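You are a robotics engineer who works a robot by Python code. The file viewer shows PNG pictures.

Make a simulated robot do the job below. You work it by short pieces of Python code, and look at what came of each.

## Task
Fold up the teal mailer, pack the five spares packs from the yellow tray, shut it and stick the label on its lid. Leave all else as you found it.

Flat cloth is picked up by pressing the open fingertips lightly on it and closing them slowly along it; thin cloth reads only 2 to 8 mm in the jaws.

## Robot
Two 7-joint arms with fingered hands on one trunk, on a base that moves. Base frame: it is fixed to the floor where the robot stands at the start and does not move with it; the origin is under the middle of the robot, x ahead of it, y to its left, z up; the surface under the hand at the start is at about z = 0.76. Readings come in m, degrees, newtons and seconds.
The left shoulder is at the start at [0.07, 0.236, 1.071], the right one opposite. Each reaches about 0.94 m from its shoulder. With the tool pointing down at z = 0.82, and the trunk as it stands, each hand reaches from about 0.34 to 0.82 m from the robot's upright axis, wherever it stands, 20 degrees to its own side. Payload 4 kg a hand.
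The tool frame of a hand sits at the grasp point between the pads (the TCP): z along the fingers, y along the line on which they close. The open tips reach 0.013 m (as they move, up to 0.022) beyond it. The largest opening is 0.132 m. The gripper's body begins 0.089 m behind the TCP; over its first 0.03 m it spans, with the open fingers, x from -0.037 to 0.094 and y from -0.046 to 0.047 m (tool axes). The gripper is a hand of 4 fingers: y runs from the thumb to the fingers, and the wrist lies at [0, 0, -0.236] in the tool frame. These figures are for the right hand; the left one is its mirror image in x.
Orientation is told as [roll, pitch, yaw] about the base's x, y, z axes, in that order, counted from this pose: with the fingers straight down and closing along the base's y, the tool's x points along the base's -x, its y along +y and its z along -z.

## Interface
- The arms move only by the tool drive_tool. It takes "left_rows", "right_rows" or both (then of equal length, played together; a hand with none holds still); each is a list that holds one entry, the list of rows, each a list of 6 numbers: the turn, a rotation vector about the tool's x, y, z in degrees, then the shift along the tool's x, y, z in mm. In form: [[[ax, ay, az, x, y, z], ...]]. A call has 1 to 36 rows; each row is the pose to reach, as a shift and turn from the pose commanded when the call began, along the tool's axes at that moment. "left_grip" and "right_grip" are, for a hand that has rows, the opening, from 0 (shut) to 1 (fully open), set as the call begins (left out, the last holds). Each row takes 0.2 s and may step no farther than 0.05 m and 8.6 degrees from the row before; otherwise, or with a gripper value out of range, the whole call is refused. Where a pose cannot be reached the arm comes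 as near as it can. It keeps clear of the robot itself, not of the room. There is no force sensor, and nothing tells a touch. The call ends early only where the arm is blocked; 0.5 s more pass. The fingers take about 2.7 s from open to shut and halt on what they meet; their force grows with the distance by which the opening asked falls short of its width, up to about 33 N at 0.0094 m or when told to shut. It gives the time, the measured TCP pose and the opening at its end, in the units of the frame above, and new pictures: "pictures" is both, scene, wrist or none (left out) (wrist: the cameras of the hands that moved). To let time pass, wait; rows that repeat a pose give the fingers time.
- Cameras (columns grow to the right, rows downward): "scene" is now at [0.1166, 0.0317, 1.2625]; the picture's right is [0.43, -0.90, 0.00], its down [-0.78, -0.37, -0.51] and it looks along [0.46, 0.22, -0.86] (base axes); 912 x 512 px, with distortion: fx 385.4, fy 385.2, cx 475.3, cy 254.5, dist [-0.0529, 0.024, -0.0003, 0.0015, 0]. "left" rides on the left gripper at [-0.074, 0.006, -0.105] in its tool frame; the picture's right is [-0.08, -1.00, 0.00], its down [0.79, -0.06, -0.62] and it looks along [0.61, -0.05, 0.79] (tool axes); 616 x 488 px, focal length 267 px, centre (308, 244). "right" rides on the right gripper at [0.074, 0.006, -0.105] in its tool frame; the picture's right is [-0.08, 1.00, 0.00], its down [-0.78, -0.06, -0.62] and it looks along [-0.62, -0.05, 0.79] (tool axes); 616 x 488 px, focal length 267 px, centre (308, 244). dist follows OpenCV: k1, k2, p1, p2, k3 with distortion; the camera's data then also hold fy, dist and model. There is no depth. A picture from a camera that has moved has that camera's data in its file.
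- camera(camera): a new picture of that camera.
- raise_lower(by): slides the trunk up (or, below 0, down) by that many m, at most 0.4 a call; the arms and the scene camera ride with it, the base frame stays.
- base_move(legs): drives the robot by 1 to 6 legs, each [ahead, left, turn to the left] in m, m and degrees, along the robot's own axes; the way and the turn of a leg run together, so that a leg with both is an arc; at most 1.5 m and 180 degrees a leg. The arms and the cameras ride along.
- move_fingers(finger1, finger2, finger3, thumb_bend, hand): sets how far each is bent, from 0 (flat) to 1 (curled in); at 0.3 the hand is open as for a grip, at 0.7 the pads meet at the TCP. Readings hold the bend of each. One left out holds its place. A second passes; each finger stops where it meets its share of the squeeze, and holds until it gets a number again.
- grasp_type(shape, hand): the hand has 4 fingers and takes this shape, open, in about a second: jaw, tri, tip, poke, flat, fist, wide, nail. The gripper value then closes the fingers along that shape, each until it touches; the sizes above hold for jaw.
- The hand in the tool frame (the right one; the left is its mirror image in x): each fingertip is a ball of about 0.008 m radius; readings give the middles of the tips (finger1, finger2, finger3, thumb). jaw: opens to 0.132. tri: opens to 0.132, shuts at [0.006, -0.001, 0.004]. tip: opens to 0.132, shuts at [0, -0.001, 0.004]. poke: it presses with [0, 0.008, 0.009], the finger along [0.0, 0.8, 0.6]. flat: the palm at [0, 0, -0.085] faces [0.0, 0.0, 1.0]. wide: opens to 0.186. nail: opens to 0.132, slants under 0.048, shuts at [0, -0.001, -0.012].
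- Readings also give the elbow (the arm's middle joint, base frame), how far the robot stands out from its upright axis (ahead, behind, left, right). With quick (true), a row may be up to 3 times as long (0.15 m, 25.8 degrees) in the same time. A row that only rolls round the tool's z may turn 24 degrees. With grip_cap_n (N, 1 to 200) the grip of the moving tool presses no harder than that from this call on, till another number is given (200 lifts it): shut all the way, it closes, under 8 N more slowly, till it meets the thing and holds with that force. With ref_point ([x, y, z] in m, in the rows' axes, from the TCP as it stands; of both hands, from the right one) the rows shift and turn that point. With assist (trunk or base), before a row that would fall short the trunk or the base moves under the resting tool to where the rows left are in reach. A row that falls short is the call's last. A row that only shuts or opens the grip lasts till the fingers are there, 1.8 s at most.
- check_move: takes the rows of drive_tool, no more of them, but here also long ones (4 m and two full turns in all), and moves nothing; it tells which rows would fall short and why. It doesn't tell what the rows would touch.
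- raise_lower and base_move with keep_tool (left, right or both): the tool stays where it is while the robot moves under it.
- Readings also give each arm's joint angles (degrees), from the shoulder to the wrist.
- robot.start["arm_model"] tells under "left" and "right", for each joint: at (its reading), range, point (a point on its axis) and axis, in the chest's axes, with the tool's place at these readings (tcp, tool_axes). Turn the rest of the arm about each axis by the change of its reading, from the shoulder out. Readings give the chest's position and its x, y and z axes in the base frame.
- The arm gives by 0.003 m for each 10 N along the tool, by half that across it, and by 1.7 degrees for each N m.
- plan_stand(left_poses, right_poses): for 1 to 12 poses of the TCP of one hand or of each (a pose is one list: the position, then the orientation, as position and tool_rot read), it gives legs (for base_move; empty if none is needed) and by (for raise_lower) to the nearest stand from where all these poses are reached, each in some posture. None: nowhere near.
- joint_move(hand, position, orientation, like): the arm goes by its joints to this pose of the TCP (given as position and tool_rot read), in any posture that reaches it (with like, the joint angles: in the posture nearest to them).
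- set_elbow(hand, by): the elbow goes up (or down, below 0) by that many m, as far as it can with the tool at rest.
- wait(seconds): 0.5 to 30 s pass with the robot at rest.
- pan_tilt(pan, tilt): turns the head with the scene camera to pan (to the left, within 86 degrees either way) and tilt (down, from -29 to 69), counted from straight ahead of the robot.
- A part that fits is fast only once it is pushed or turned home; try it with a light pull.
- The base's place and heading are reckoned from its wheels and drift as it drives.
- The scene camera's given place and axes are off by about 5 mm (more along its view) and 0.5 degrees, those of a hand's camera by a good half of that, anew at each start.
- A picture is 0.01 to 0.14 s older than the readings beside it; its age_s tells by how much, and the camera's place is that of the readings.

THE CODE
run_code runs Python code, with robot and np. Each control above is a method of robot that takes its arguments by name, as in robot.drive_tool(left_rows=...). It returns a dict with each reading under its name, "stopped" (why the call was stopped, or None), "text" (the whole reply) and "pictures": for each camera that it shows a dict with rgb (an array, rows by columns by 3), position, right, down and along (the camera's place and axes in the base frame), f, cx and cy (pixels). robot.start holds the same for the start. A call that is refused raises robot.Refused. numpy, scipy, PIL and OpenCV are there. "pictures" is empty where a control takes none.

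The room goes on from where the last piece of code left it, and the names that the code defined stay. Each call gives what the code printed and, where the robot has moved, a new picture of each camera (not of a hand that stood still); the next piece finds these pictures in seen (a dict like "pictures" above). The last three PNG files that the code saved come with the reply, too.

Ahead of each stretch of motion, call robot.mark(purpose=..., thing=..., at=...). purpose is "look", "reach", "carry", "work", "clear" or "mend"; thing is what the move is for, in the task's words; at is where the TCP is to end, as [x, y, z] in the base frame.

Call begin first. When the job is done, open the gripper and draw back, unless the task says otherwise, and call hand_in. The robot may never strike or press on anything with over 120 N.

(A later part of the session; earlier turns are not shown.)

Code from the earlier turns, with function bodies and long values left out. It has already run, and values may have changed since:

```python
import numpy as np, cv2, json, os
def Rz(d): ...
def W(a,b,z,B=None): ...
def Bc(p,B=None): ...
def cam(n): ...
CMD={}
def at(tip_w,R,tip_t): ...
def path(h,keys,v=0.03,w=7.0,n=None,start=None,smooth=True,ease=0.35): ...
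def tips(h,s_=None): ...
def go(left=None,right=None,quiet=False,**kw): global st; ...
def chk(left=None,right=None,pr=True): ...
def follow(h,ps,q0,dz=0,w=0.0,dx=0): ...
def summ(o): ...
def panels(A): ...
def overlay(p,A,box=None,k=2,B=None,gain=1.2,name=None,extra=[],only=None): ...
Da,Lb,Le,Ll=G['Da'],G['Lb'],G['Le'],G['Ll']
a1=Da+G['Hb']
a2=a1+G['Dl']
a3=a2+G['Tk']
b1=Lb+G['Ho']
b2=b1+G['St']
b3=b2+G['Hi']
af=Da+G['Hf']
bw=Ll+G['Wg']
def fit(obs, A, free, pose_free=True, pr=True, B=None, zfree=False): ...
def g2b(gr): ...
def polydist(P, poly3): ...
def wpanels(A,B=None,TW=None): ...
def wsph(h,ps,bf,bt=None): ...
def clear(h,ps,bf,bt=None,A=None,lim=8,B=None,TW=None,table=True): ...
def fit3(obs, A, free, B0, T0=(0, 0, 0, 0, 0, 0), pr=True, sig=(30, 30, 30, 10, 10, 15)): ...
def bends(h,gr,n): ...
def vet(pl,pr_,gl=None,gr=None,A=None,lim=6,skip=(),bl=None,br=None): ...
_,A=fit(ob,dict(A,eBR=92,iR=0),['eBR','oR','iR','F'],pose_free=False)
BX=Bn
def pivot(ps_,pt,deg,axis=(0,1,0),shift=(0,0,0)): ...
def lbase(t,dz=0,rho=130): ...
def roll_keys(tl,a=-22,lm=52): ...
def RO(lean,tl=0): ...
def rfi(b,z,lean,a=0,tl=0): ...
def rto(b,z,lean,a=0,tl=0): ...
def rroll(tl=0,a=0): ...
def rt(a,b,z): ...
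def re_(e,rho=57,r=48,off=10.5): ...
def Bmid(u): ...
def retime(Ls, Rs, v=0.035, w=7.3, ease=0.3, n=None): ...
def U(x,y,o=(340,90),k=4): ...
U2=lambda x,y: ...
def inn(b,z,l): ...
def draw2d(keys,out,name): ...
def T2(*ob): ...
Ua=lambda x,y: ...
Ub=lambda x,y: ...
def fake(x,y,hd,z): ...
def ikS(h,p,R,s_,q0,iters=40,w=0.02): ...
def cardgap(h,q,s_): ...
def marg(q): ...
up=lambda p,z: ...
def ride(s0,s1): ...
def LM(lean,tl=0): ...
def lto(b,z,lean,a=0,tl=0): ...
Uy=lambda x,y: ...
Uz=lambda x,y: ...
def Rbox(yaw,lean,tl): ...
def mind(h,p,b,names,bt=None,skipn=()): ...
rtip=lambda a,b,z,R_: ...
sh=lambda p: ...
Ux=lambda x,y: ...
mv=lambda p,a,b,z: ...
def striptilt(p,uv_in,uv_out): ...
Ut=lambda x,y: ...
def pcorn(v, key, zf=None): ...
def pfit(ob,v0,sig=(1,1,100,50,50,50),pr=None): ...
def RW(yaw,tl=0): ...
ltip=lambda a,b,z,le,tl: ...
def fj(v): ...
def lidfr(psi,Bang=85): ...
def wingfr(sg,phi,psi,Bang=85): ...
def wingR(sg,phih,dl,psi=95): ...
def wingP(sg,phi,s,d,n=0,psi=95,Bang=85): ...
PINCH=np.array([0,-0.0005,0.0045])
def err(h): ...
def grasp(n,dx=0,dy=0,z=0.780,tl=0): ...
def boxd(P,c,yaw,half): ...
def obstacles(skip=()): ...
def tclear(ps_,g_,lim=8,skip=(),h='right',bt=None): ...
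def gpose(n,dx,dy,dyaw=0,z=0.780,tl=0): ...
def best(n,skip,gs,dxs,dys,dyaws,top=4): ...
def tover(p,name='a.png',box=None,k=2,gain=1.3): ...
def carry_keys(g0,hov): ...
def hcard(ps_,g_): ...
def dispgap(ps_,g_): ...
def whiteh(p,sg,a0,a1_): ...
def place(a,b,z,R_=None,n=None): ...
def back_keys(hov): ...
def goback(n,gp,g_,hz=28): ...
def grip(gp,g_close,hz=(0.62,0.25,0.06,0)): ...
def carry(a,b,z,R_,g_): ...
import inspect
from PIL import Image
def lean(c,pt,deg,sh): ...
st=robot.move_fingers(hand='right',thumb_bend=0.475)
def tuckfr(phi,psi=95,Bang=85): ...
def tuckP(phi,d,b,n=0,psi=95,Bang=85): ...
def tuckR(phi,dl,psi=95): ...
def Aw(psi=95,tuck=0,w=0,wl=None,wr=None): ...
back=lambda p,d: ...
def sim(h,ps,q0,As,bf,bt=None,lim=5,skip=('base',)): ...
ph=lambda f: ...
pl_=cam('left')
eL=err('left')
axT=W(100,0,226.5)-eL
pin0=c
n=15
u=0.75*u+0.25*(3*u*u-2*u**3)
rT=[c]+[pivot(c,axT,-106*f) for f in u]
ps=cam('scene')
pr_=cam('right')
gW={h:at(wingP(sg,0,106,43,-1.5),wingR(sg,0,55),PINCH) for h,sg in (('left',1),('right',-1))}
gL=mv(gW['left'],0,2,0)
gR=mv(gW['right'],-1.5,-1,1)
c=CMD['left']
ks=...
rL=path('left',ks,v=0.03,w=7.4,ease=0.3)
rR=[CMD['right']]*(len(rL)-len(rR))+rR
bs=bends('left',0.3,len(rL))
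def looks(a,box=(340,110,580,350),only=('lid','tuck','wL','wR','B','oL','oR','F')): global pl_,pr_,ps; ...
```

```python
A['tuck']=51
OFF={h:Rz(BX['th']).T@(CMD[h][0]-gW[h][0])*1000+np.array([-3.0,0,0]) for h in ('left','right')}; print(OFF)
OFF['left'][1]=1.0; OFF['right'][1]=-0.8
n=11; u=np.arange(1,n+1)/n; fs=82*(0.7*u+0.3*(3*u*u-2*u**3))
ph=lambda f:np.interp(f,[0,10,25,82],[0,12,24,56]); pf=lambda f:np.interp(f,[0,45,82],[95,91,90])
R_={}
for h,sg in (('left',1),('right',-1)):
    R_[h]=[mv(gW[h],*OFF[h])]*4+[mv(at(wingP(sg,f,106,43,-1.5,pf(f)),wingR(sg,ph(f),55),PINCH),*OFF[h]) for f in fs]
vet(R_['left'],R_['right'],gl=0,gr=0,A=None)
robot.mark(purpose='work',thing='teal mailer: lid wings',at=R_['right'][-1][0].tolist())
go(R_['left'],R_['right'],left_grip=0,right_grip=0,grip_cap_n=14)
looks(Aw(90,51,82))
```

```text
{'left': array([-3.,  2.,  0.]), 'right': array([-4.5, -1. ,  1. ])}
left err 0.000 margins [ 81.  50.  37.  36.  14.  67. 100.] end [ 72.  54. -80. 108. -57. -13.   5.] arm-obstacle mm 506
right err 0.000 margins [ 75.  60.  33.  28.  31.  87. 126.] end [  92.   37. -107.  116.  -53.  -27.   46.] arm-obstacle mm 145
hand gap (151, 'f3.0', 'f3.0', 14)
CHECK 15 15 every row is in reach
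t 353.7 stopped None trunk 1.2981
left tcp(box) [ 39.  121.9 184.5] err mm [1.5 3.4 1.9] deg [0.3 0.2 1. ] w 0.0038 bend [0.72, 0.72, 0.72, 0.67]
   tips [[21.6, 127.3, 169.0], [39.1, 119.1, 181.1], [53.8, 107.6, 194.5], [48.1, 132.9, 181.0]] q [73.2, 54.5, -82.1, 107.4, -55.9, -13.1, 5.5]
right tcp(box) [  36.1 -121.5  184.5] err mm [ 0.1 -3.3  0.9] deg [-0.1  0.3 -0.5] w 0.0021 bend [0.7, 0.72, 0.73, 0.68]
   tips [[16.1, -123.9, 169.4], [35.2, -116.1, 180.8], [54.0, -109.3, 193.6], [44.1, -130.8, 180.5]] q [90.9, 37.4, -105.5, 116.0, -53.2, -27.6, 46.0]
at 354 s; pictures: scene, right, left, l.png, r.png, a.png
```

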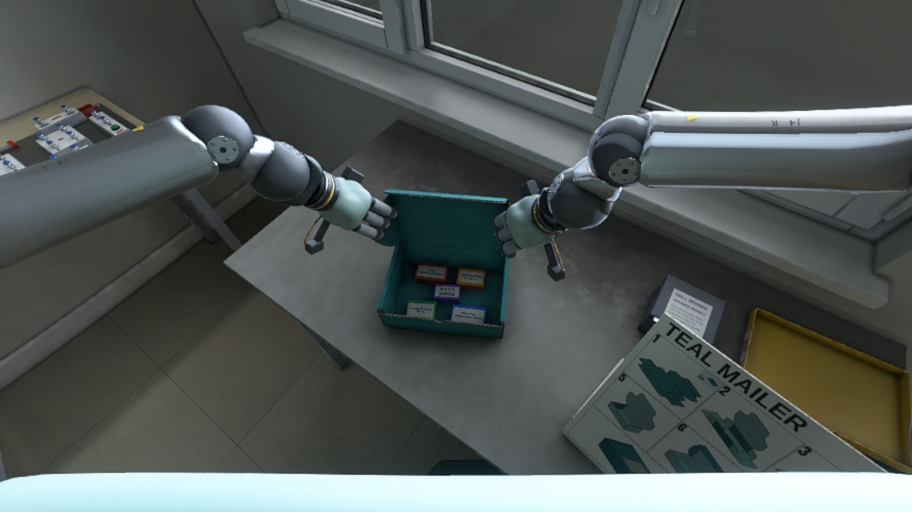

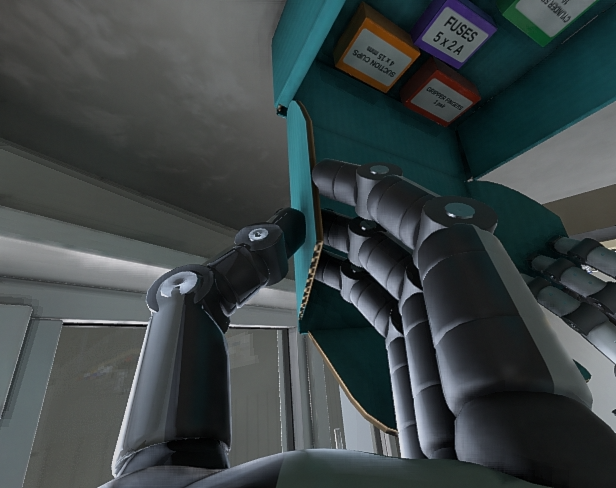

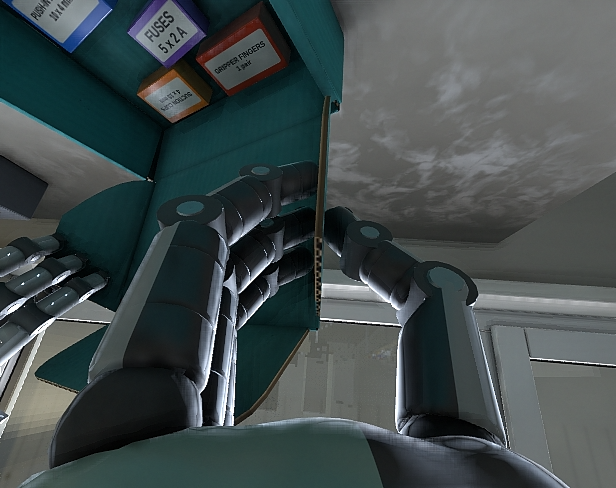

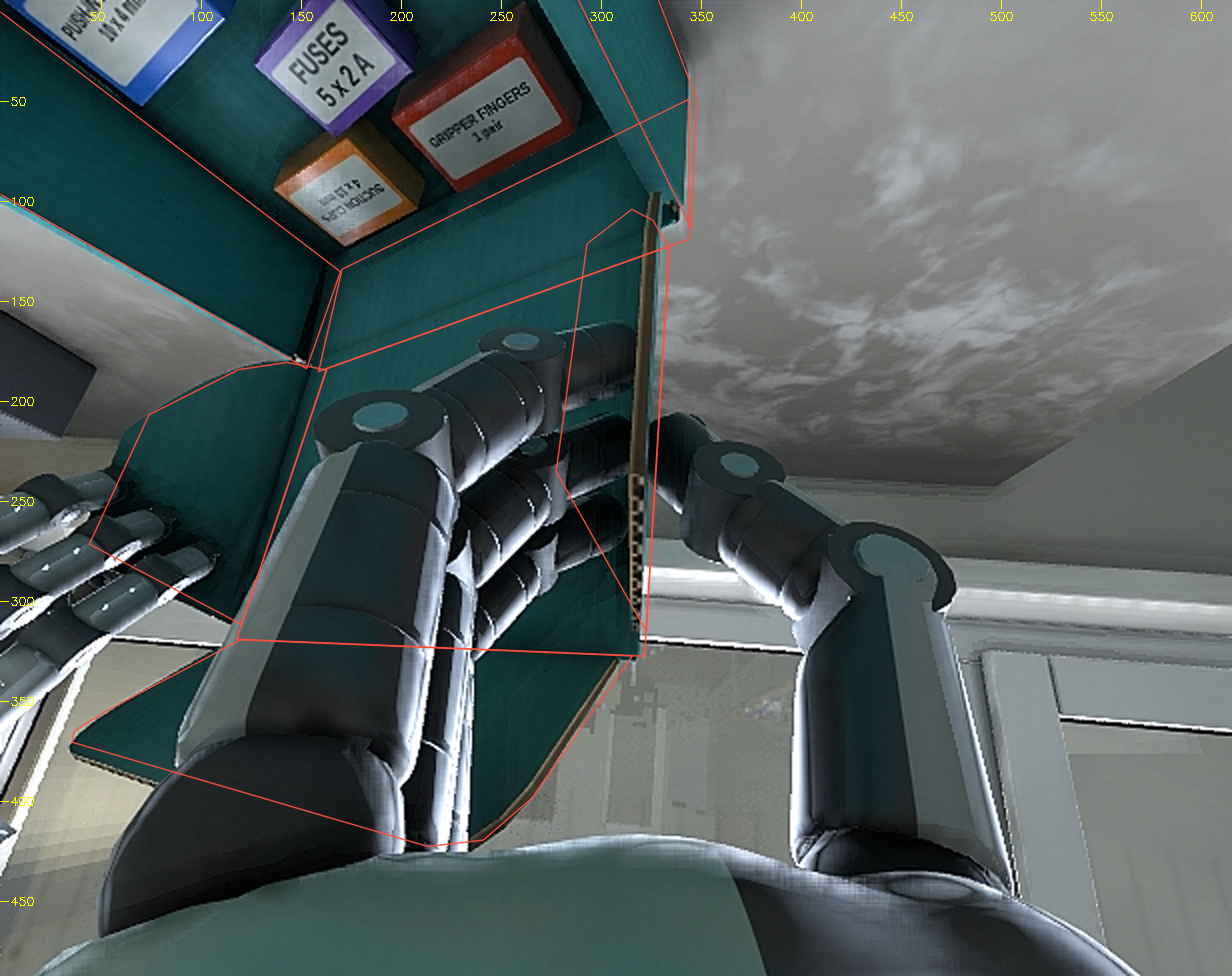

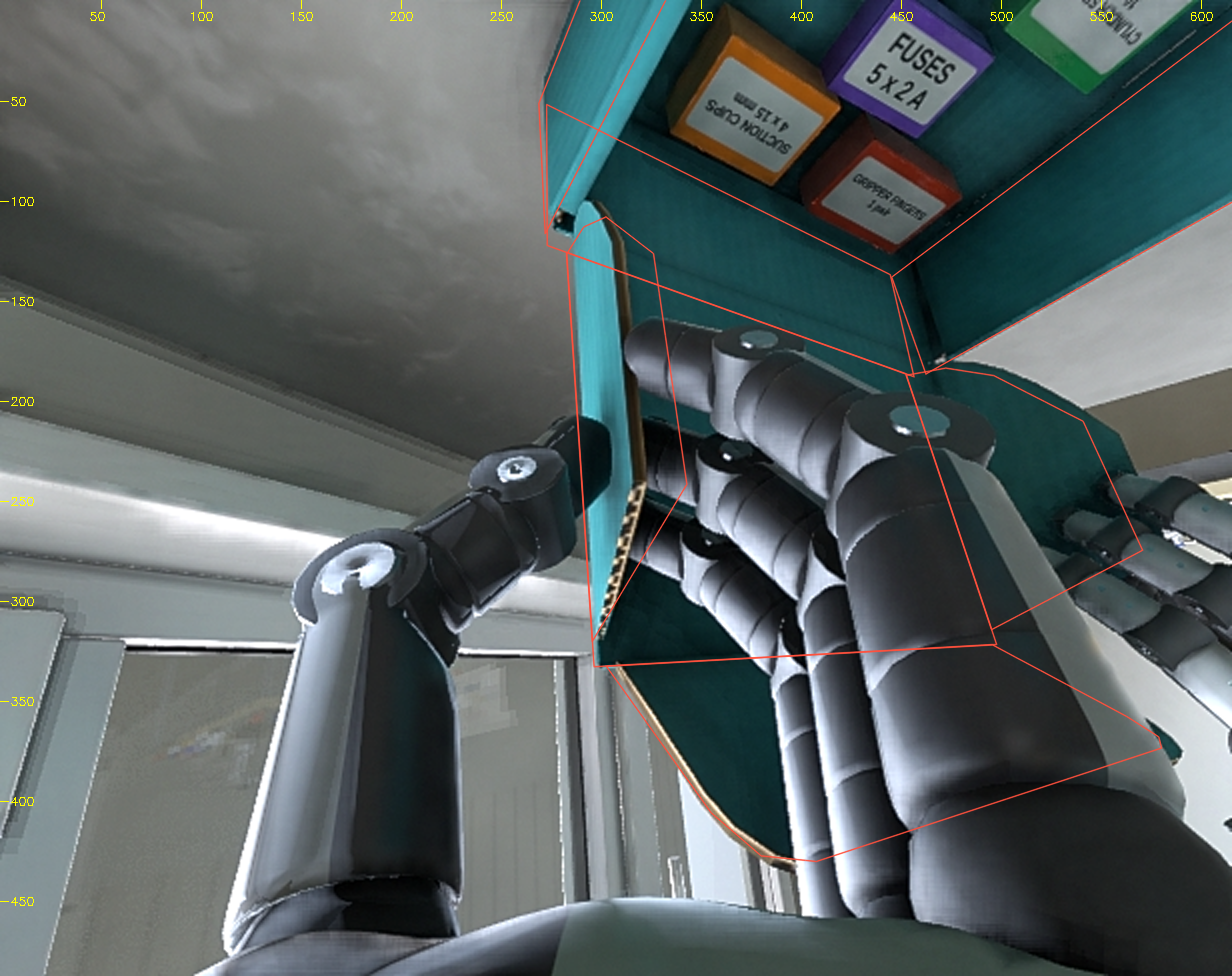

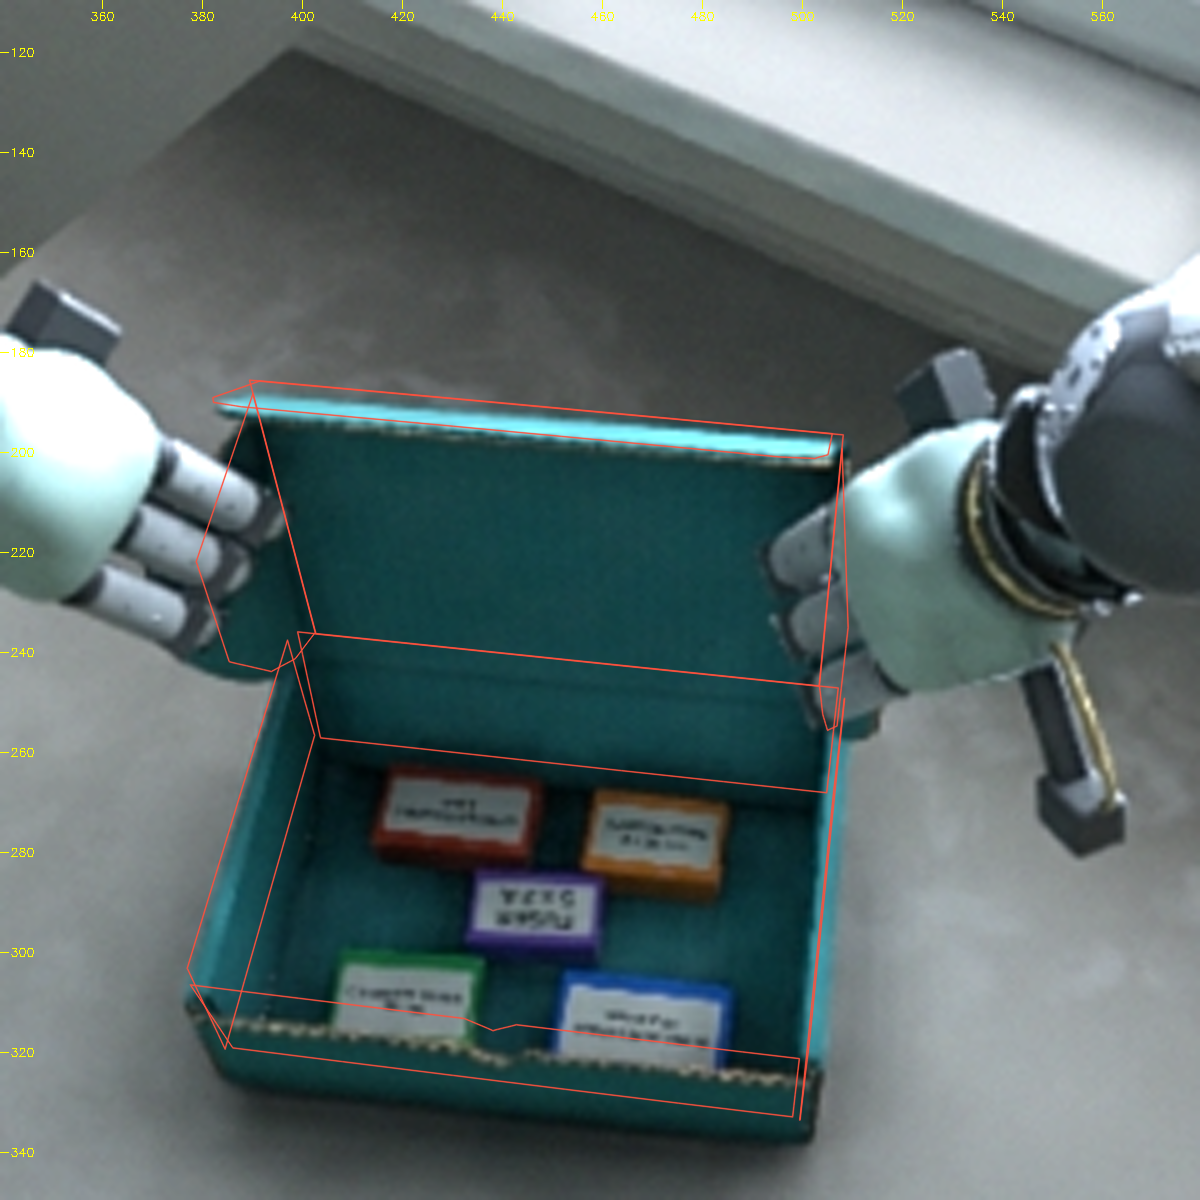

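```python
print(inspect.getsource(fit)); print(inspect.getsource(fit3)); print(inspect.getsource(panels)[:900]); print(Da,Lb,Le,Ll,a1,a2,a3,bw,b1,b2,b3)
Image.fromarray(np.clip(cv2.resize(pl_['rgb'],None,fx=2,fy=2,interpolation=cv2.INTER_CUBIC)*1.5,0,255).astype(np.uint8)).save('l.png')
Image.fromarray(np.clip(cv2.resize(pr_['rgb'],None,fx=2,fy=2,interpolation=cv2.INTER_CUBIC)*1.5,0,255).astype(np.uint8)).save('r.png')
```

```text
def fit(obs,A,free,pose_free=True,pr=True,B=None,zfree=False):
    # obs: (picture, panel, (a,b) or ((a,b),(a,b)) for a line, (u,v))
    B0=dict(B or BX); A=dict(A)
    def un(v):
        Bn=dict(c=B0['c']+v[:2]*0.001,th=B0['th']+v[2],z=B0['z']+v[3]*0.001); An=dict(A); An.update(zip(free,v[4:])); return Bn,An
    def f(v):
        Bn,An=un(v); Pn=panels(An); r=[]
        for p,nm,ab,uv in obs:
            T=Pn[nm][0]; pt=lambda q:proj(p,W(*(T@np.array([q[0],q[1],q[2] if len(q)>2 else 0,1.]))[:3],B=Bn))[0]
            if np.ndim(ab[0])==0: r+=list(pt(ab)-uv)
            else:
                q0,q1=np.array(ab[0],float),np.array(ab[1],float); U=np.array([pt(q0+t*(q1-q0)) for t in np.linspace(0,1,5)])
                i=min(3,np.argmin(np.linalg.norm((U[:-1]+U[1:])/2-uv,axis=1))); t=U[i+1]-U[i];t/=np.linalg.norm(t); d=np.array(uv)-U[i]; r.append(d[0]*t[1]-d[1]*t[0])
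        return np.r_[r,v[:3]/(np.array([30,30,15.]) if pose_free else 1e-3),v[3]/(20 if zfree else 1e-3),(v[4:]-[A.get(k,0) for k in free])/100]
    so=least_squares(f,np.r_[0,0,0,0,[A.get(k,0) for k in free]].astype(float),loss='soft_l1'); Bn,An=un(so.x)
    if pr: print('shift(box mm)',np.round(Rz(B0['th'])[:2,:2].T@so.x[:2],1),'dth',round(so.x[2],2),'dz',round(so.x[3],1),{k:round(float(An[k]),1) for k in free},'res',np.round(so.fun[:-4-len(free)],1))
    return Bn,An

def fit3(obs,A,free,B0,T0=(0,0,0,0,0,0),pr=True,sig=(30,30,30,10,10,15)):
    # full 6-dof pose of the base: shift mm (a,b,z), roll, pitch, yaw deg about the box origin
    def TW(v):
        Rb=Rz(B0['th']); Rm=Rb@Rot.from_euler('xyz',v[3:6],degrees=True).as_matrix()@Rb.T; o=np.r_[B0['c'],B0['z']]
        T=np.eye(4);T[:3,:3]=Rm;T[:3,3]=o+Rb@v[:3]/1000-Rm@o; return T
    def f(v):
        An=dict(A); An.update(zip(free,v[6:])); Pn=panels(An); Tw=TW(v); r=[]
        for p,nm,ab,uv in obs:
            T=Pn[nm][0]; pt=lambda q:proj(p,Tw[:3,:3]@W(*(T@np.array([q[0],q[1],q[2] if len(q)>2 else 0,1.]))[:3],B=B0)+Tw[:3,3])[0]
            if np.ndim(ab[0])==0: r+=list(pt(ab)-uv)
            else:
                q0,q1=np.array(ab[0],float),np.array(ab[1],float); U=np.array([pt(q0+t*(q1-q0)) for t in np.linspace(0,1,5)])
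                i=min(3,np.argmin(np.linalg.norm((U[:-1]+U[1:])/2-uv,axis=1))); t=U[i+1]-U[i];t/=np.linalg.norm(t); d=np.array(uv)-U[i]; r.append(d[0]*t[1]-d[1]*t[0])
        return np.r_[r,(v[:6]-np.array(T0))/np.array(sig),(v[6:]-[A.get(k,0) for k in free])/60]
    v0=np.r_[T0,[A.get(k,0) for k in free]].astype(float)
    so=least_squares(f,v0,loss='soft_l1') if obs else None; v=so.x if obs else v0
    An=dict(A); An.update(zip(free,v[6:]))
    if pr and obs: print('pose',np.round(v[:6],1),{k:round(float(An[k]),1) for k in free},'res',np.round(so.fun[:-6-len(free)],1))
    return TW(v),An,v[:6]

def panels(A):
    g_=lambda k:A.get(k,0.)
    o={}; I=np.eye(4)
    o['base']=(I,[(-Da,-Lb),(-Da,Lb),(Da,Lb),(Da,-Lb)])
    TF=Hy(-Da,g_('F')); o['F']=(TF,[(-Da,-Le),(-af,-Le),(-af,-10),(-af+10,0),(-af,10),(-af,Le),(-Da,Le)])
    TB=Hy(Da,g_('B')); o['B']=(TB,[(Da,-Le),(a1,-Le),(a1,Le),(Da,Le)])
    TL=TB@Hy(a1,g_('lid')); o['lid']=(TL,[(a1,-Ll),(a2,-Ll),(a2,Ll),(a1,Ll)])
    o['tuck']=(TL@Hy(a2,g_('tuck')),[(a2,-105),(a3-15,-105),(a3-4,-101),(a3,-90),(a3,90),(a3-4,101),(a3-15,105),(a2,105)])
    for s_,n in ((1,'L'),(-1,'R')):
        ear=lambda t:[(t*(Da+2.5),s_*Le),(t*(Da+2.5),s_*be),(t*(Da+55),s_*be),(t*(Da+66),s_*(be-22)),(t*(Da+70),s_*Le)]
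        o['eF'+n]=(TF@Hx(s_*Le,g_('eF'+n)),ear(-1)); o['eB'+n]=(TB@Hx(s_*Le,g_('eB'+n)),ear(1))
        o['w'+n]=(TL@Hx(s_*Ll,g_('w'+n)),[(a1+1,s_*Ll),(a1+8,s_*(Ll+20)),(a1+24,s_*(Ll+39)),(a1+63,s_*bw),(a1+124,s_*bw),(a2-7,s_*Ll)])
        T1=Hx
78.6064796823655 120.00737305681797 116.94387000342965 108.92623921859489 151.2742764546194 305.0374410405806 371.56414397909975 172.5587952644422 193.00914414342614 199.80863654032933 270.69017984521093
at 354 s; pictures: l.png, r.png
```

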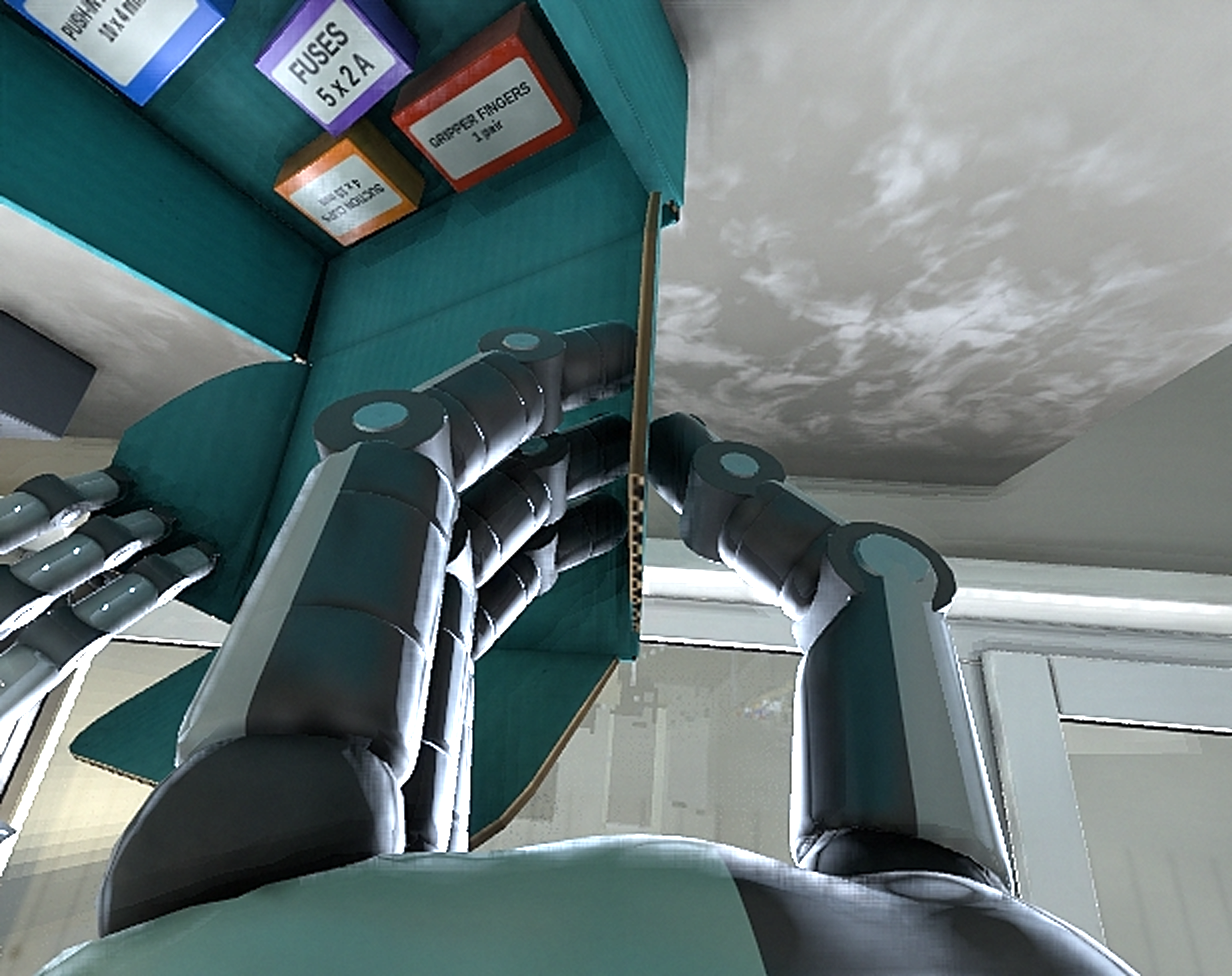

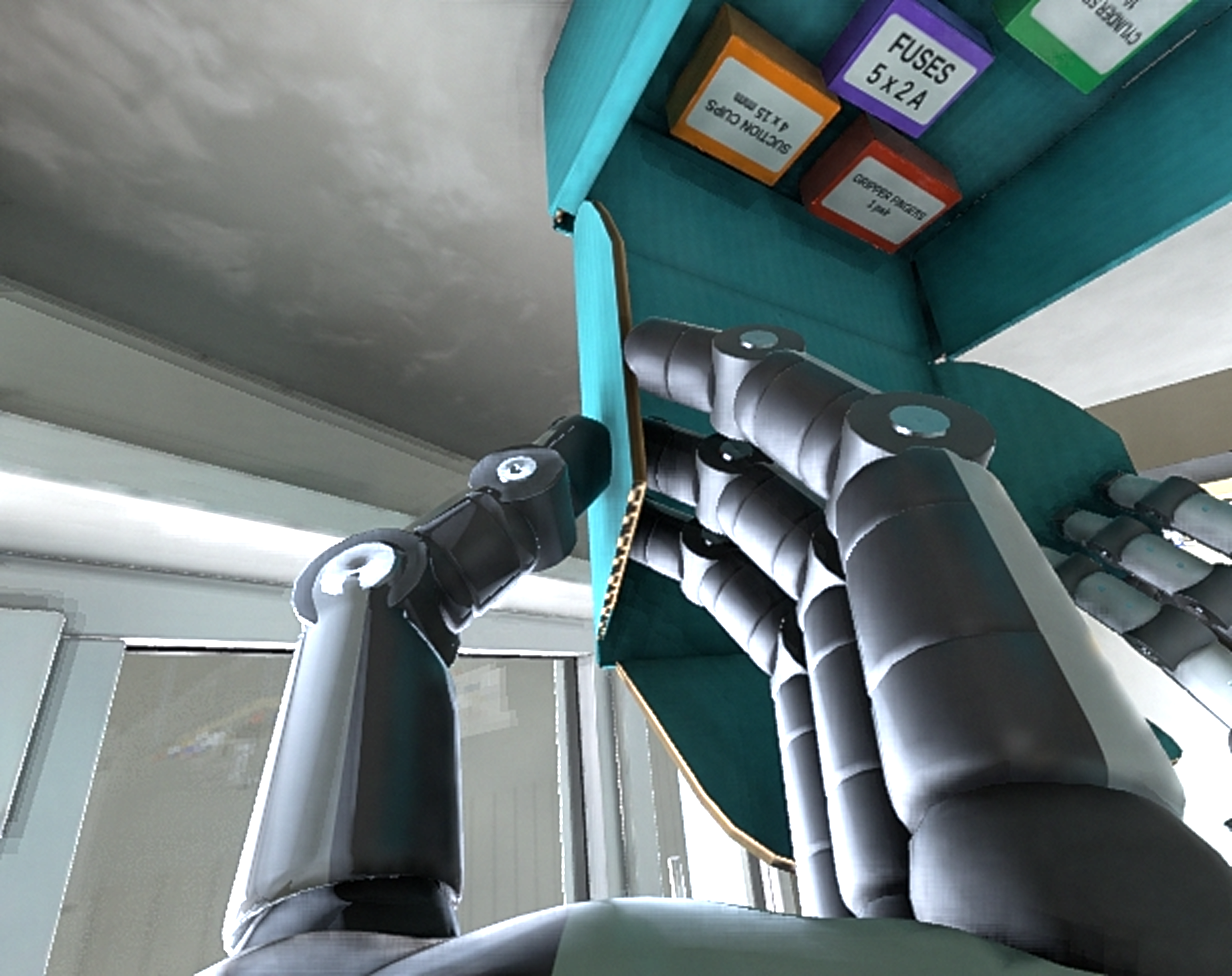

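```python
H2=lambda x,y:np.array([x/2-0.5,y/2-0.5])
S5=lambda x,y:np.array(U(x,y,(340,110),5))
obs=[(pl_,'wL',(a1+124,bw,-1.5),H2(636,474)),(pl_,'lid',(a2,Ll,-1.5),H2(637,658)),(pl_,'oL',(Da+1,Lb,0),H2(688,68)),(pl_,'oL',(Da+1,b1,0),H2(683,203)),
     (pl_,'B',(a1,-Le,0),H2(303,362)),(pl_,'wR',(a1+63,-bw,0),H2(122,432)),
     (pr_,'wR',(a1+124,-bw,-1.5),H2(641,484)),(pr_,'lid',(a2,-Ll,-1.5),H2(600,665)),(pr_,'oR',(Da+1,-Lb,0),H2(545,80)),(pr_,'oR',(Da+1,-b1,0),H2(549,208)),
     (pr_,'B',(a1,Le,0),H2(940,361)),(pr_,'wL',(a1+63,bw,0),H2(1120,434)),(pr_,'wR',(a1+63,-bw,-1.5),H2(620,240)),
     (ps,'F',(-af,Le,0),S5(190,1015)),(ps,'F',(-af,-Le,0),S5(818,1082)),(ps,'F',(-Da,-Le,0),S5(808,1142))]
Bn,An=fit(obs,Aw(90,51,65),['lid','wL','wR','B','F'])
print('psi',180-An['B']-An['lid'])
```

```text
shift(box mm) [-10.4  -1.6] dth 1.04 dz 0.0 {'lid': -0.9, 'wL': 64.1, 'wR': 73.4, 'B': 87.2, 'F': 83.7} res [ 0.1 -0.9  0.6 -2.3 -2.   0.3 -3.1 -1.4 -1.6 -0.6  0.  -5.5 -0.5  5.1 -3.   0.2  0.3  1.9  2.1  4.  -0.7  0.6 -1.  -2.6  0.6 -2.3 -0.2  0.2 -2.6 -0.3 -2.1
 -1.1]
psi 93.6385916523843
at 354 s; pictures: none, as the robot has not moved
```

```python
BX.update(Bn); A.update(An); BA=A['B']; psi0=180-A['B']-A['lid']
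def wc(sg,phi,psi,pw):
    O,es,w,m=wingfr(sg,phi,psi,BA); q=Bc(pw)-O; return np.array([q@es,q@w,q@m])
TC={h:wc(sg,A[k],psi0,tips(h)[3]) for h,sg,k in (('left',1,'wL'),('right',-1,'wR'))}; print(TC)
for h in TC: print(h,np.round(Rz(BX['th']).T@CMD[h][1],2).tolist(), st[h+'_fingertips'][3])
thb=lambda g_:np.array([0,-(0.0098+0.0655*g_),0.0042])
for yaw,dl,g_ in ((10,42,0.45),(0,42,0.45),(5,35,0.45),(-5,42,0.45),(5,42,0.6),(10,35,0.6)):
    out={}
    for psi in (74,60,48,34):
        p=at(wingP(-1,100,106,31,-11.5,psi,BA),wingR(-1,yaw,dl),thb(g_)); N,P,r_=wsph('right',p,g2b(g_)); Pn=wpanels(Aw(psi,53,100))
        for k in ('lid','tuck','wR','oR','F'):
            d=(polydist(P,Pn[k])-r_)*1000; m_=np.array([not(n=='th.2' and k=='wR') for n in N]); d=np.where(m_,d,999); i=d.argmin()
            if d[i]<out.get(k,(0,999))[1]: out[k]=(N[i],round(float(d[i]),1),psi)
    o=follow('right',path('right',[p],n=10),st['right_joint angles'])
    print(yaw,dl,g_,out,summ(o),round(cardgap('right',o[-1][0],st)))
```

```text
{'left': array([106.5116,  35.9003,  -9.7887]), 'right': array([105.4667,  41.2666,  -9.9002])}
left [[0.72, -0.57, 0.4], [-0.47, -0.82, -0.33], [0.51, 0.05, -0.86]] [0.0, -0.0144, 0.0033]
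right [[-0.73, -0.54, 0.41], [-0.44, 0.84, 0.31], [-0.51, 0.05, -0.86]] [0.0004, -0.0124, 0.0037]
10 42 0.45 {'lid': ('th.1', 17.6, 34), 'tuck': ('f3.2', -9.4, 34), 'wR': ('th.1', 12.5, 34), 'oR': ('th.2', 23.4, 34), 'F': ('f1.2', 19.2, 34)} err 0.000 margins [ 81.  62.  32.  24.  35.  87. 133.] end [  76.   53. -115.  116.  -16.   -2.  -22.] 24
0 42 0.45 {'lid': ('th.1', 15.9, 34), 'tuck': ('f3.2', -2.9, 34), 'wR': ('th.1', 11.1, 34), 'oR': ('th.2', 23.4, 34), 'F': ('f1.2', 21.3, 34)} err 0.000 margins [ 81.  63.  32.  25.  36.  88. 134.] end [  78.   52. -115.  110.  -20.   10.  -29.] 43
5 35 0.45 {'lid': ('th.2', 19.1, 34), 'tuck': ('f3.2', -5.8, 34), 'wR': ('th.1', 13.7, 34), 'oR': ('f1.2', 22.9, 34), 'F': ('f1.2', 17.9, 34)} err 0.000 margins [ 81.  63.  31.  24.  36.  87. 134.] end [  74.   54. -116.  111.  -10.    9.  -30.] 15
-5 42 0.45 {'lid': ('th.1', 14.9, 34), 'tuck': ('f3.2', 2.4, 34), 'wR': ('th.1', 10.3, 48), 'oR': ('th.2', 23.4, 34), 'F': ('f1.2', 23.9, 34)} err 0.000 margins [ 81.  63.  31.  26.  36.  88. 134.] end [  79.   50. -116.  107.  -22.   15.  -32.] 56
5 42 0.6 {'lid': ('th.1', 17.7, 34), 'tuck': ('f3.2', 2.9, 34), 'wR': ('th.1', 12.0, 34), 'oR': ('th.2', 23.4, 34), 'F': ('f1.2', 34.6, 34)} err 0.000 margins [ 81.  63.  32.  24.  36.  88. 133.] end [  77.   53. -115.  115.  -18.    3.  -26.] 26
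10 35 0.6 {'lid': ('th.2', 20.5, 34), 'tuck': ('f3.2', -0.1, 34), 'wR': ('th.1', 14.2, 34), 'oR': ('th.2', 23.5, 34), 'F': ('f1.2', 33.5, 34)} err 0.000 margins [ 81.  63.  31.  23.  36.  87. 133.] end [  72.   55. -116.  116.   -7.    1.  -28.] -8
at 354 s; pictures: none, as the robot has not moved
```

```python
for yaw,dl,g_,pp in ((0,50,0.7,95),(-5,52,0.7,95),(0,55,0.8,95),(5,55,0.8,100),(0,50,0.7,102),(-5,55,0.7,95)):
    out={}
    for psi in (74,60,48,34):
        p=at(wingP(-1,100,106,29,-10,psi,BA),wingR(-1,yaw,dl,pp),thb(g_)); N,P,r_=wsph('right',p,g2b(g_)); Pn=wpanels(Aw(psi,53,100))
        for k in ('lid','tuck','wR','oR','F'):
            d=(polydist(P,Pn[k])-r_)*1000; m_=np.array([not(n=='th.2' and k=='wR') for n in N]); d=np.where(m_,d,999); i=d.argmin()
            if d[i]<out.get(k,(0,999))[1]: out[k]=(N[i],round(float(d[i]),1),psi)
    o=follow('right',path('right',[p],n=10),st['right_joint angles'])
    print(yaw,dl,g_,pp,out,summ(o),round(cardgap('right',o[-1][0],st)),hcard([p],g_))
```

```text
0 50 0.7 95 {'lid': ('th.1', 12.8, 34), 'tuck': ('f3.2', 15.9, 34), 'wR': ('th.1', 8.0, 34), 'oR': ('th.2', 25.4, 34), 'F': ('f1.2', 48.0, 34)} err 0.000 margins [ 80.  62.  32.  25.  35.  88. 133.] end [  82.   49. -115.  115.  -28.    3.  -24.] 54 54
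-5 52 0.7 95 {'lid': ('th.1', 11.6, 34), 'tuck': ('f3.2', 19.9, 34), 'wR': ('th.1', 7.1, 34), 'oR': ('th.2', 25.4, 34), 'F': ('f1.2', 49.9, 34)} err 0.000 margins [ 80.  62.  32.  26.  35.  89. 134.] end [  84.   47. -115.  112.  -32.    7.  -27.] 66 66
0 55 0.8 95 {'lid': ('th.1', 11.9, 34), 'tuck': ('f3.2', 27.1, 34), 'wR': ('th.1', 6.7, 34), 'oR': ('th.2', 25.3, 34), 'F': ('f1.2', 60.5, 34)} err 0.000 margins [ 80.  62.  33.  25.  34.  89. 133.] end [  84.   47. -114.  116.  -34.   -0.  -20.] 68 68
5 55 0.8 100 {'lid': ('th.1', 11.6, 34), 'tuck': ('f3.2', 22.6, 34), 'wR': ('th.1', 6.6, 34), 'oR': ('th.2', 25.4, 34), 'F': ('th.2', 63.9, 34)} err 0.000 margins [ 80.  62.  34.  25.  34.  89. 132.] end [  84.   46. -113.  115.  -35.    1.  -12.] 77 77
0 50 0.7 102 {'lid': ('th.1', 12.4, 34), 'tuck': ('f3.2', 12.4, 34), 'wR': ('th.1', 7.9, 34), 'oR': ('th.2', 25.4, 34), 'F': ('f1.2', 55.9, 34)} err 0.000 margins [ 80.  62.  34.  26.  35.  89. 133.] end [  82.   48. -113.  111.  -32.   11.  -19.] 72 72
-5 55 0.7 95 {'lid': ('th.1', 10.6, 34), 'tuck': ('f3.2', 19.7, 34), 'wR': ('th.1', 6.1, 34), 'oR': ('th.2', 25.3, 34), 'F': ('f1.2', 50.6, 34)} err 0.000 margins [ 80.  62.  32.  26.  35.  89. 133.] end [  85.   46. -115.  113.  -34.    5.  -25.] 75 75
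at 354 s; pictures: none, as the robot has not moved
```

```python
G=0.72; n=10; R_={}
for h,sg,k in (('left',1,'wL'),('right',-1,'wR')):
    e=err(h); s0,d0,_=TC[h]; rows=[]
    for i in range(n):
        u=(i+1)/n; g_=min(G,0.37*(0.2*(i+1)+0.15)+0.04)
        phi=np.interp(u,[0,0.3,0.7,1],[A[k],86,100,102]); psi=np.interp(u,[0,0.4,1],[psi0,90,78]); yaw=55*(1-u)
        p=at(wingP(sg,phi,s0+2.5*u,d0-9.5*u,-10,psi,BA),wingR(sg,yaw,55-3*u,95+3*u),thb(g_)); rows.append((p[0]-e,p[1]))
        c_={k_:v for k_,v in clear(h,p,g2b(g_),A=Aw(psi,52,phi),lim=4).items()}
        print(h,i,np.round(Bc(rows[-1][0])),round(g_,2),c_)
    R_[h]=rows
vet(R_['left'],R_['right'],gl=G,gr=G,A=None)
```

```text
left 0 [ 41. 112. 184.] 0.17 {'wL': ('th.2', -1.7)}
left 1 [ 33. 106. 184.] 0.24 {'wL': ('th.2', -1.7)}
left 2 [ 25. 101. 185.] 0.32 {'wL': ('th.2', -1.7)}
left 3 [ 18.  99. 185.] 0.39 {'wL': ('th.2', -1.6)}
left 4 [  9.  97. 185.] 0.47 {'wL': ('th.2', -1.6)}
left 5 [ -0.  97. 185.] 0.54 {'wL': ('th.2', -1.6)}
left 6 [ -9.  99. 185.] 0.61 {'wL': ('th.2', -1.5)}
left 7 [-17. 102. 185.] 0.69 {'wL': ('th.2', -1.5)}
left 8 [-23. 107. 184.] 0.72 {'wL': ('th.2', -1.4)}
left 9 [-25. 112. 183.] 0.72 {'wL': ('th.2', -1.4)}
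right 0 [  35. -110.  184.] 0.17 {'wR': ('th.2', -1.8)}
right 1 [  28. -105.  184.] 0.24 {'wR': ('th.2', -1.7)}
right 2 [  21. -101.  185.] 0.32 {'wR': ('th.2', -1.7)}
right 3 [ 14. -99. 185.] 0.39 {'wR': ('th.2', -1.6)}
right 4 [  5. -97. 185.] 0.47 {'wR': ('th.2', -1.6)}
right 5 [ -4. -97. 185.] 0.54 {'wR': ('th.2', -1.6)}
right 6 [-13. -98. 184.] 0.61 {'wR': ('th.2', -1.5)}
right 7 [ -21. -101.  184.] 0.69 {'wR': ('th.2', -1.5)}
right 8 [ -26. -106.  183.] 0.72 {'wR': ('th.2', -1.4)}
right 9 [ -29. -111.  182.] 0.72 {'wR': ('th.2', -1.4)}
left err 0.000 margins [ 91.  74.  58.  37.  18.  87. 120.] end [ 79.  51. -89.  91. -66.  28. -52.] arm-obstacle mm 509
right err 0.000 margins [ 80.  62.  38.  28.  35.  91. 136.] end [  90.   46. -109.  110.  -38.   14.  -16.] arm-obstacle mm 133
hand gap (113, 'f3.2', 'f3.2', 5)
CHECK 10 10 every row is in reach
at 354 s; pictures: scene
```

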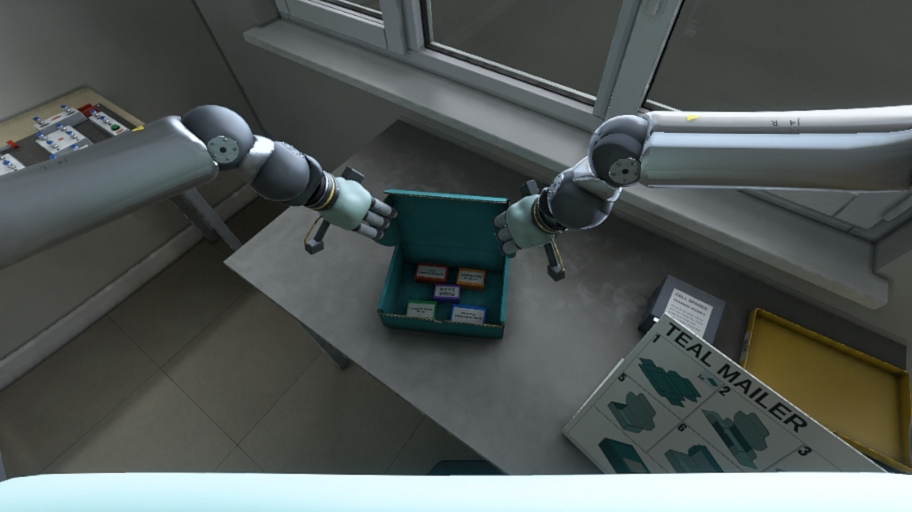

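```python
robot.mark(purpose='work',thing='teal mailer: lid wings',at=R_['right'][-1][0].tolist())
go(R_['left'],R_['right'],left_grip=G,right_grip=G,grip_cap_n=200)
looks(Aw(78,51,102))
```

```text
t 356.1 stopped None trunk 1.3005
left tcp(box) [-22.4 111.3 184.2] err mm [ 2.9 -1.1  1.1] deg [ 0.1 -0.2  0.7] w 0.0985 bend [0.41, 0.41, 0.41, 0.38]
   tips [[-79.6, 125.7, 172.8], [-77.7, 107.3, 187.4], [-75.2, 88.4, 201.0], [49.4, 111.7, 173.5]] q [77.4, 51.4, -87.8, 91.1, -66.4, 27.2, -51.5]
right tcp(box) [ -27.8 -111.8  183.1] err mm [ 1.  -0.4  1.2] deg [-0.3  0.1  0.1] w 0.0969 bend [0.41, 0.41, 0.41, 0.39]
   tips [[-84.6, -127.0, 172.9], [-82.3, -108.0, 185.5], [-80.5, -90.6, 201.5], [43.6, -111.9, 172.5]] q [88.7, 46.2, -107.8, 109.6, -39.4, 12.8, -16.5]
at 357 s; pictures: scene, right, left, l.png, r.png, a.png
```

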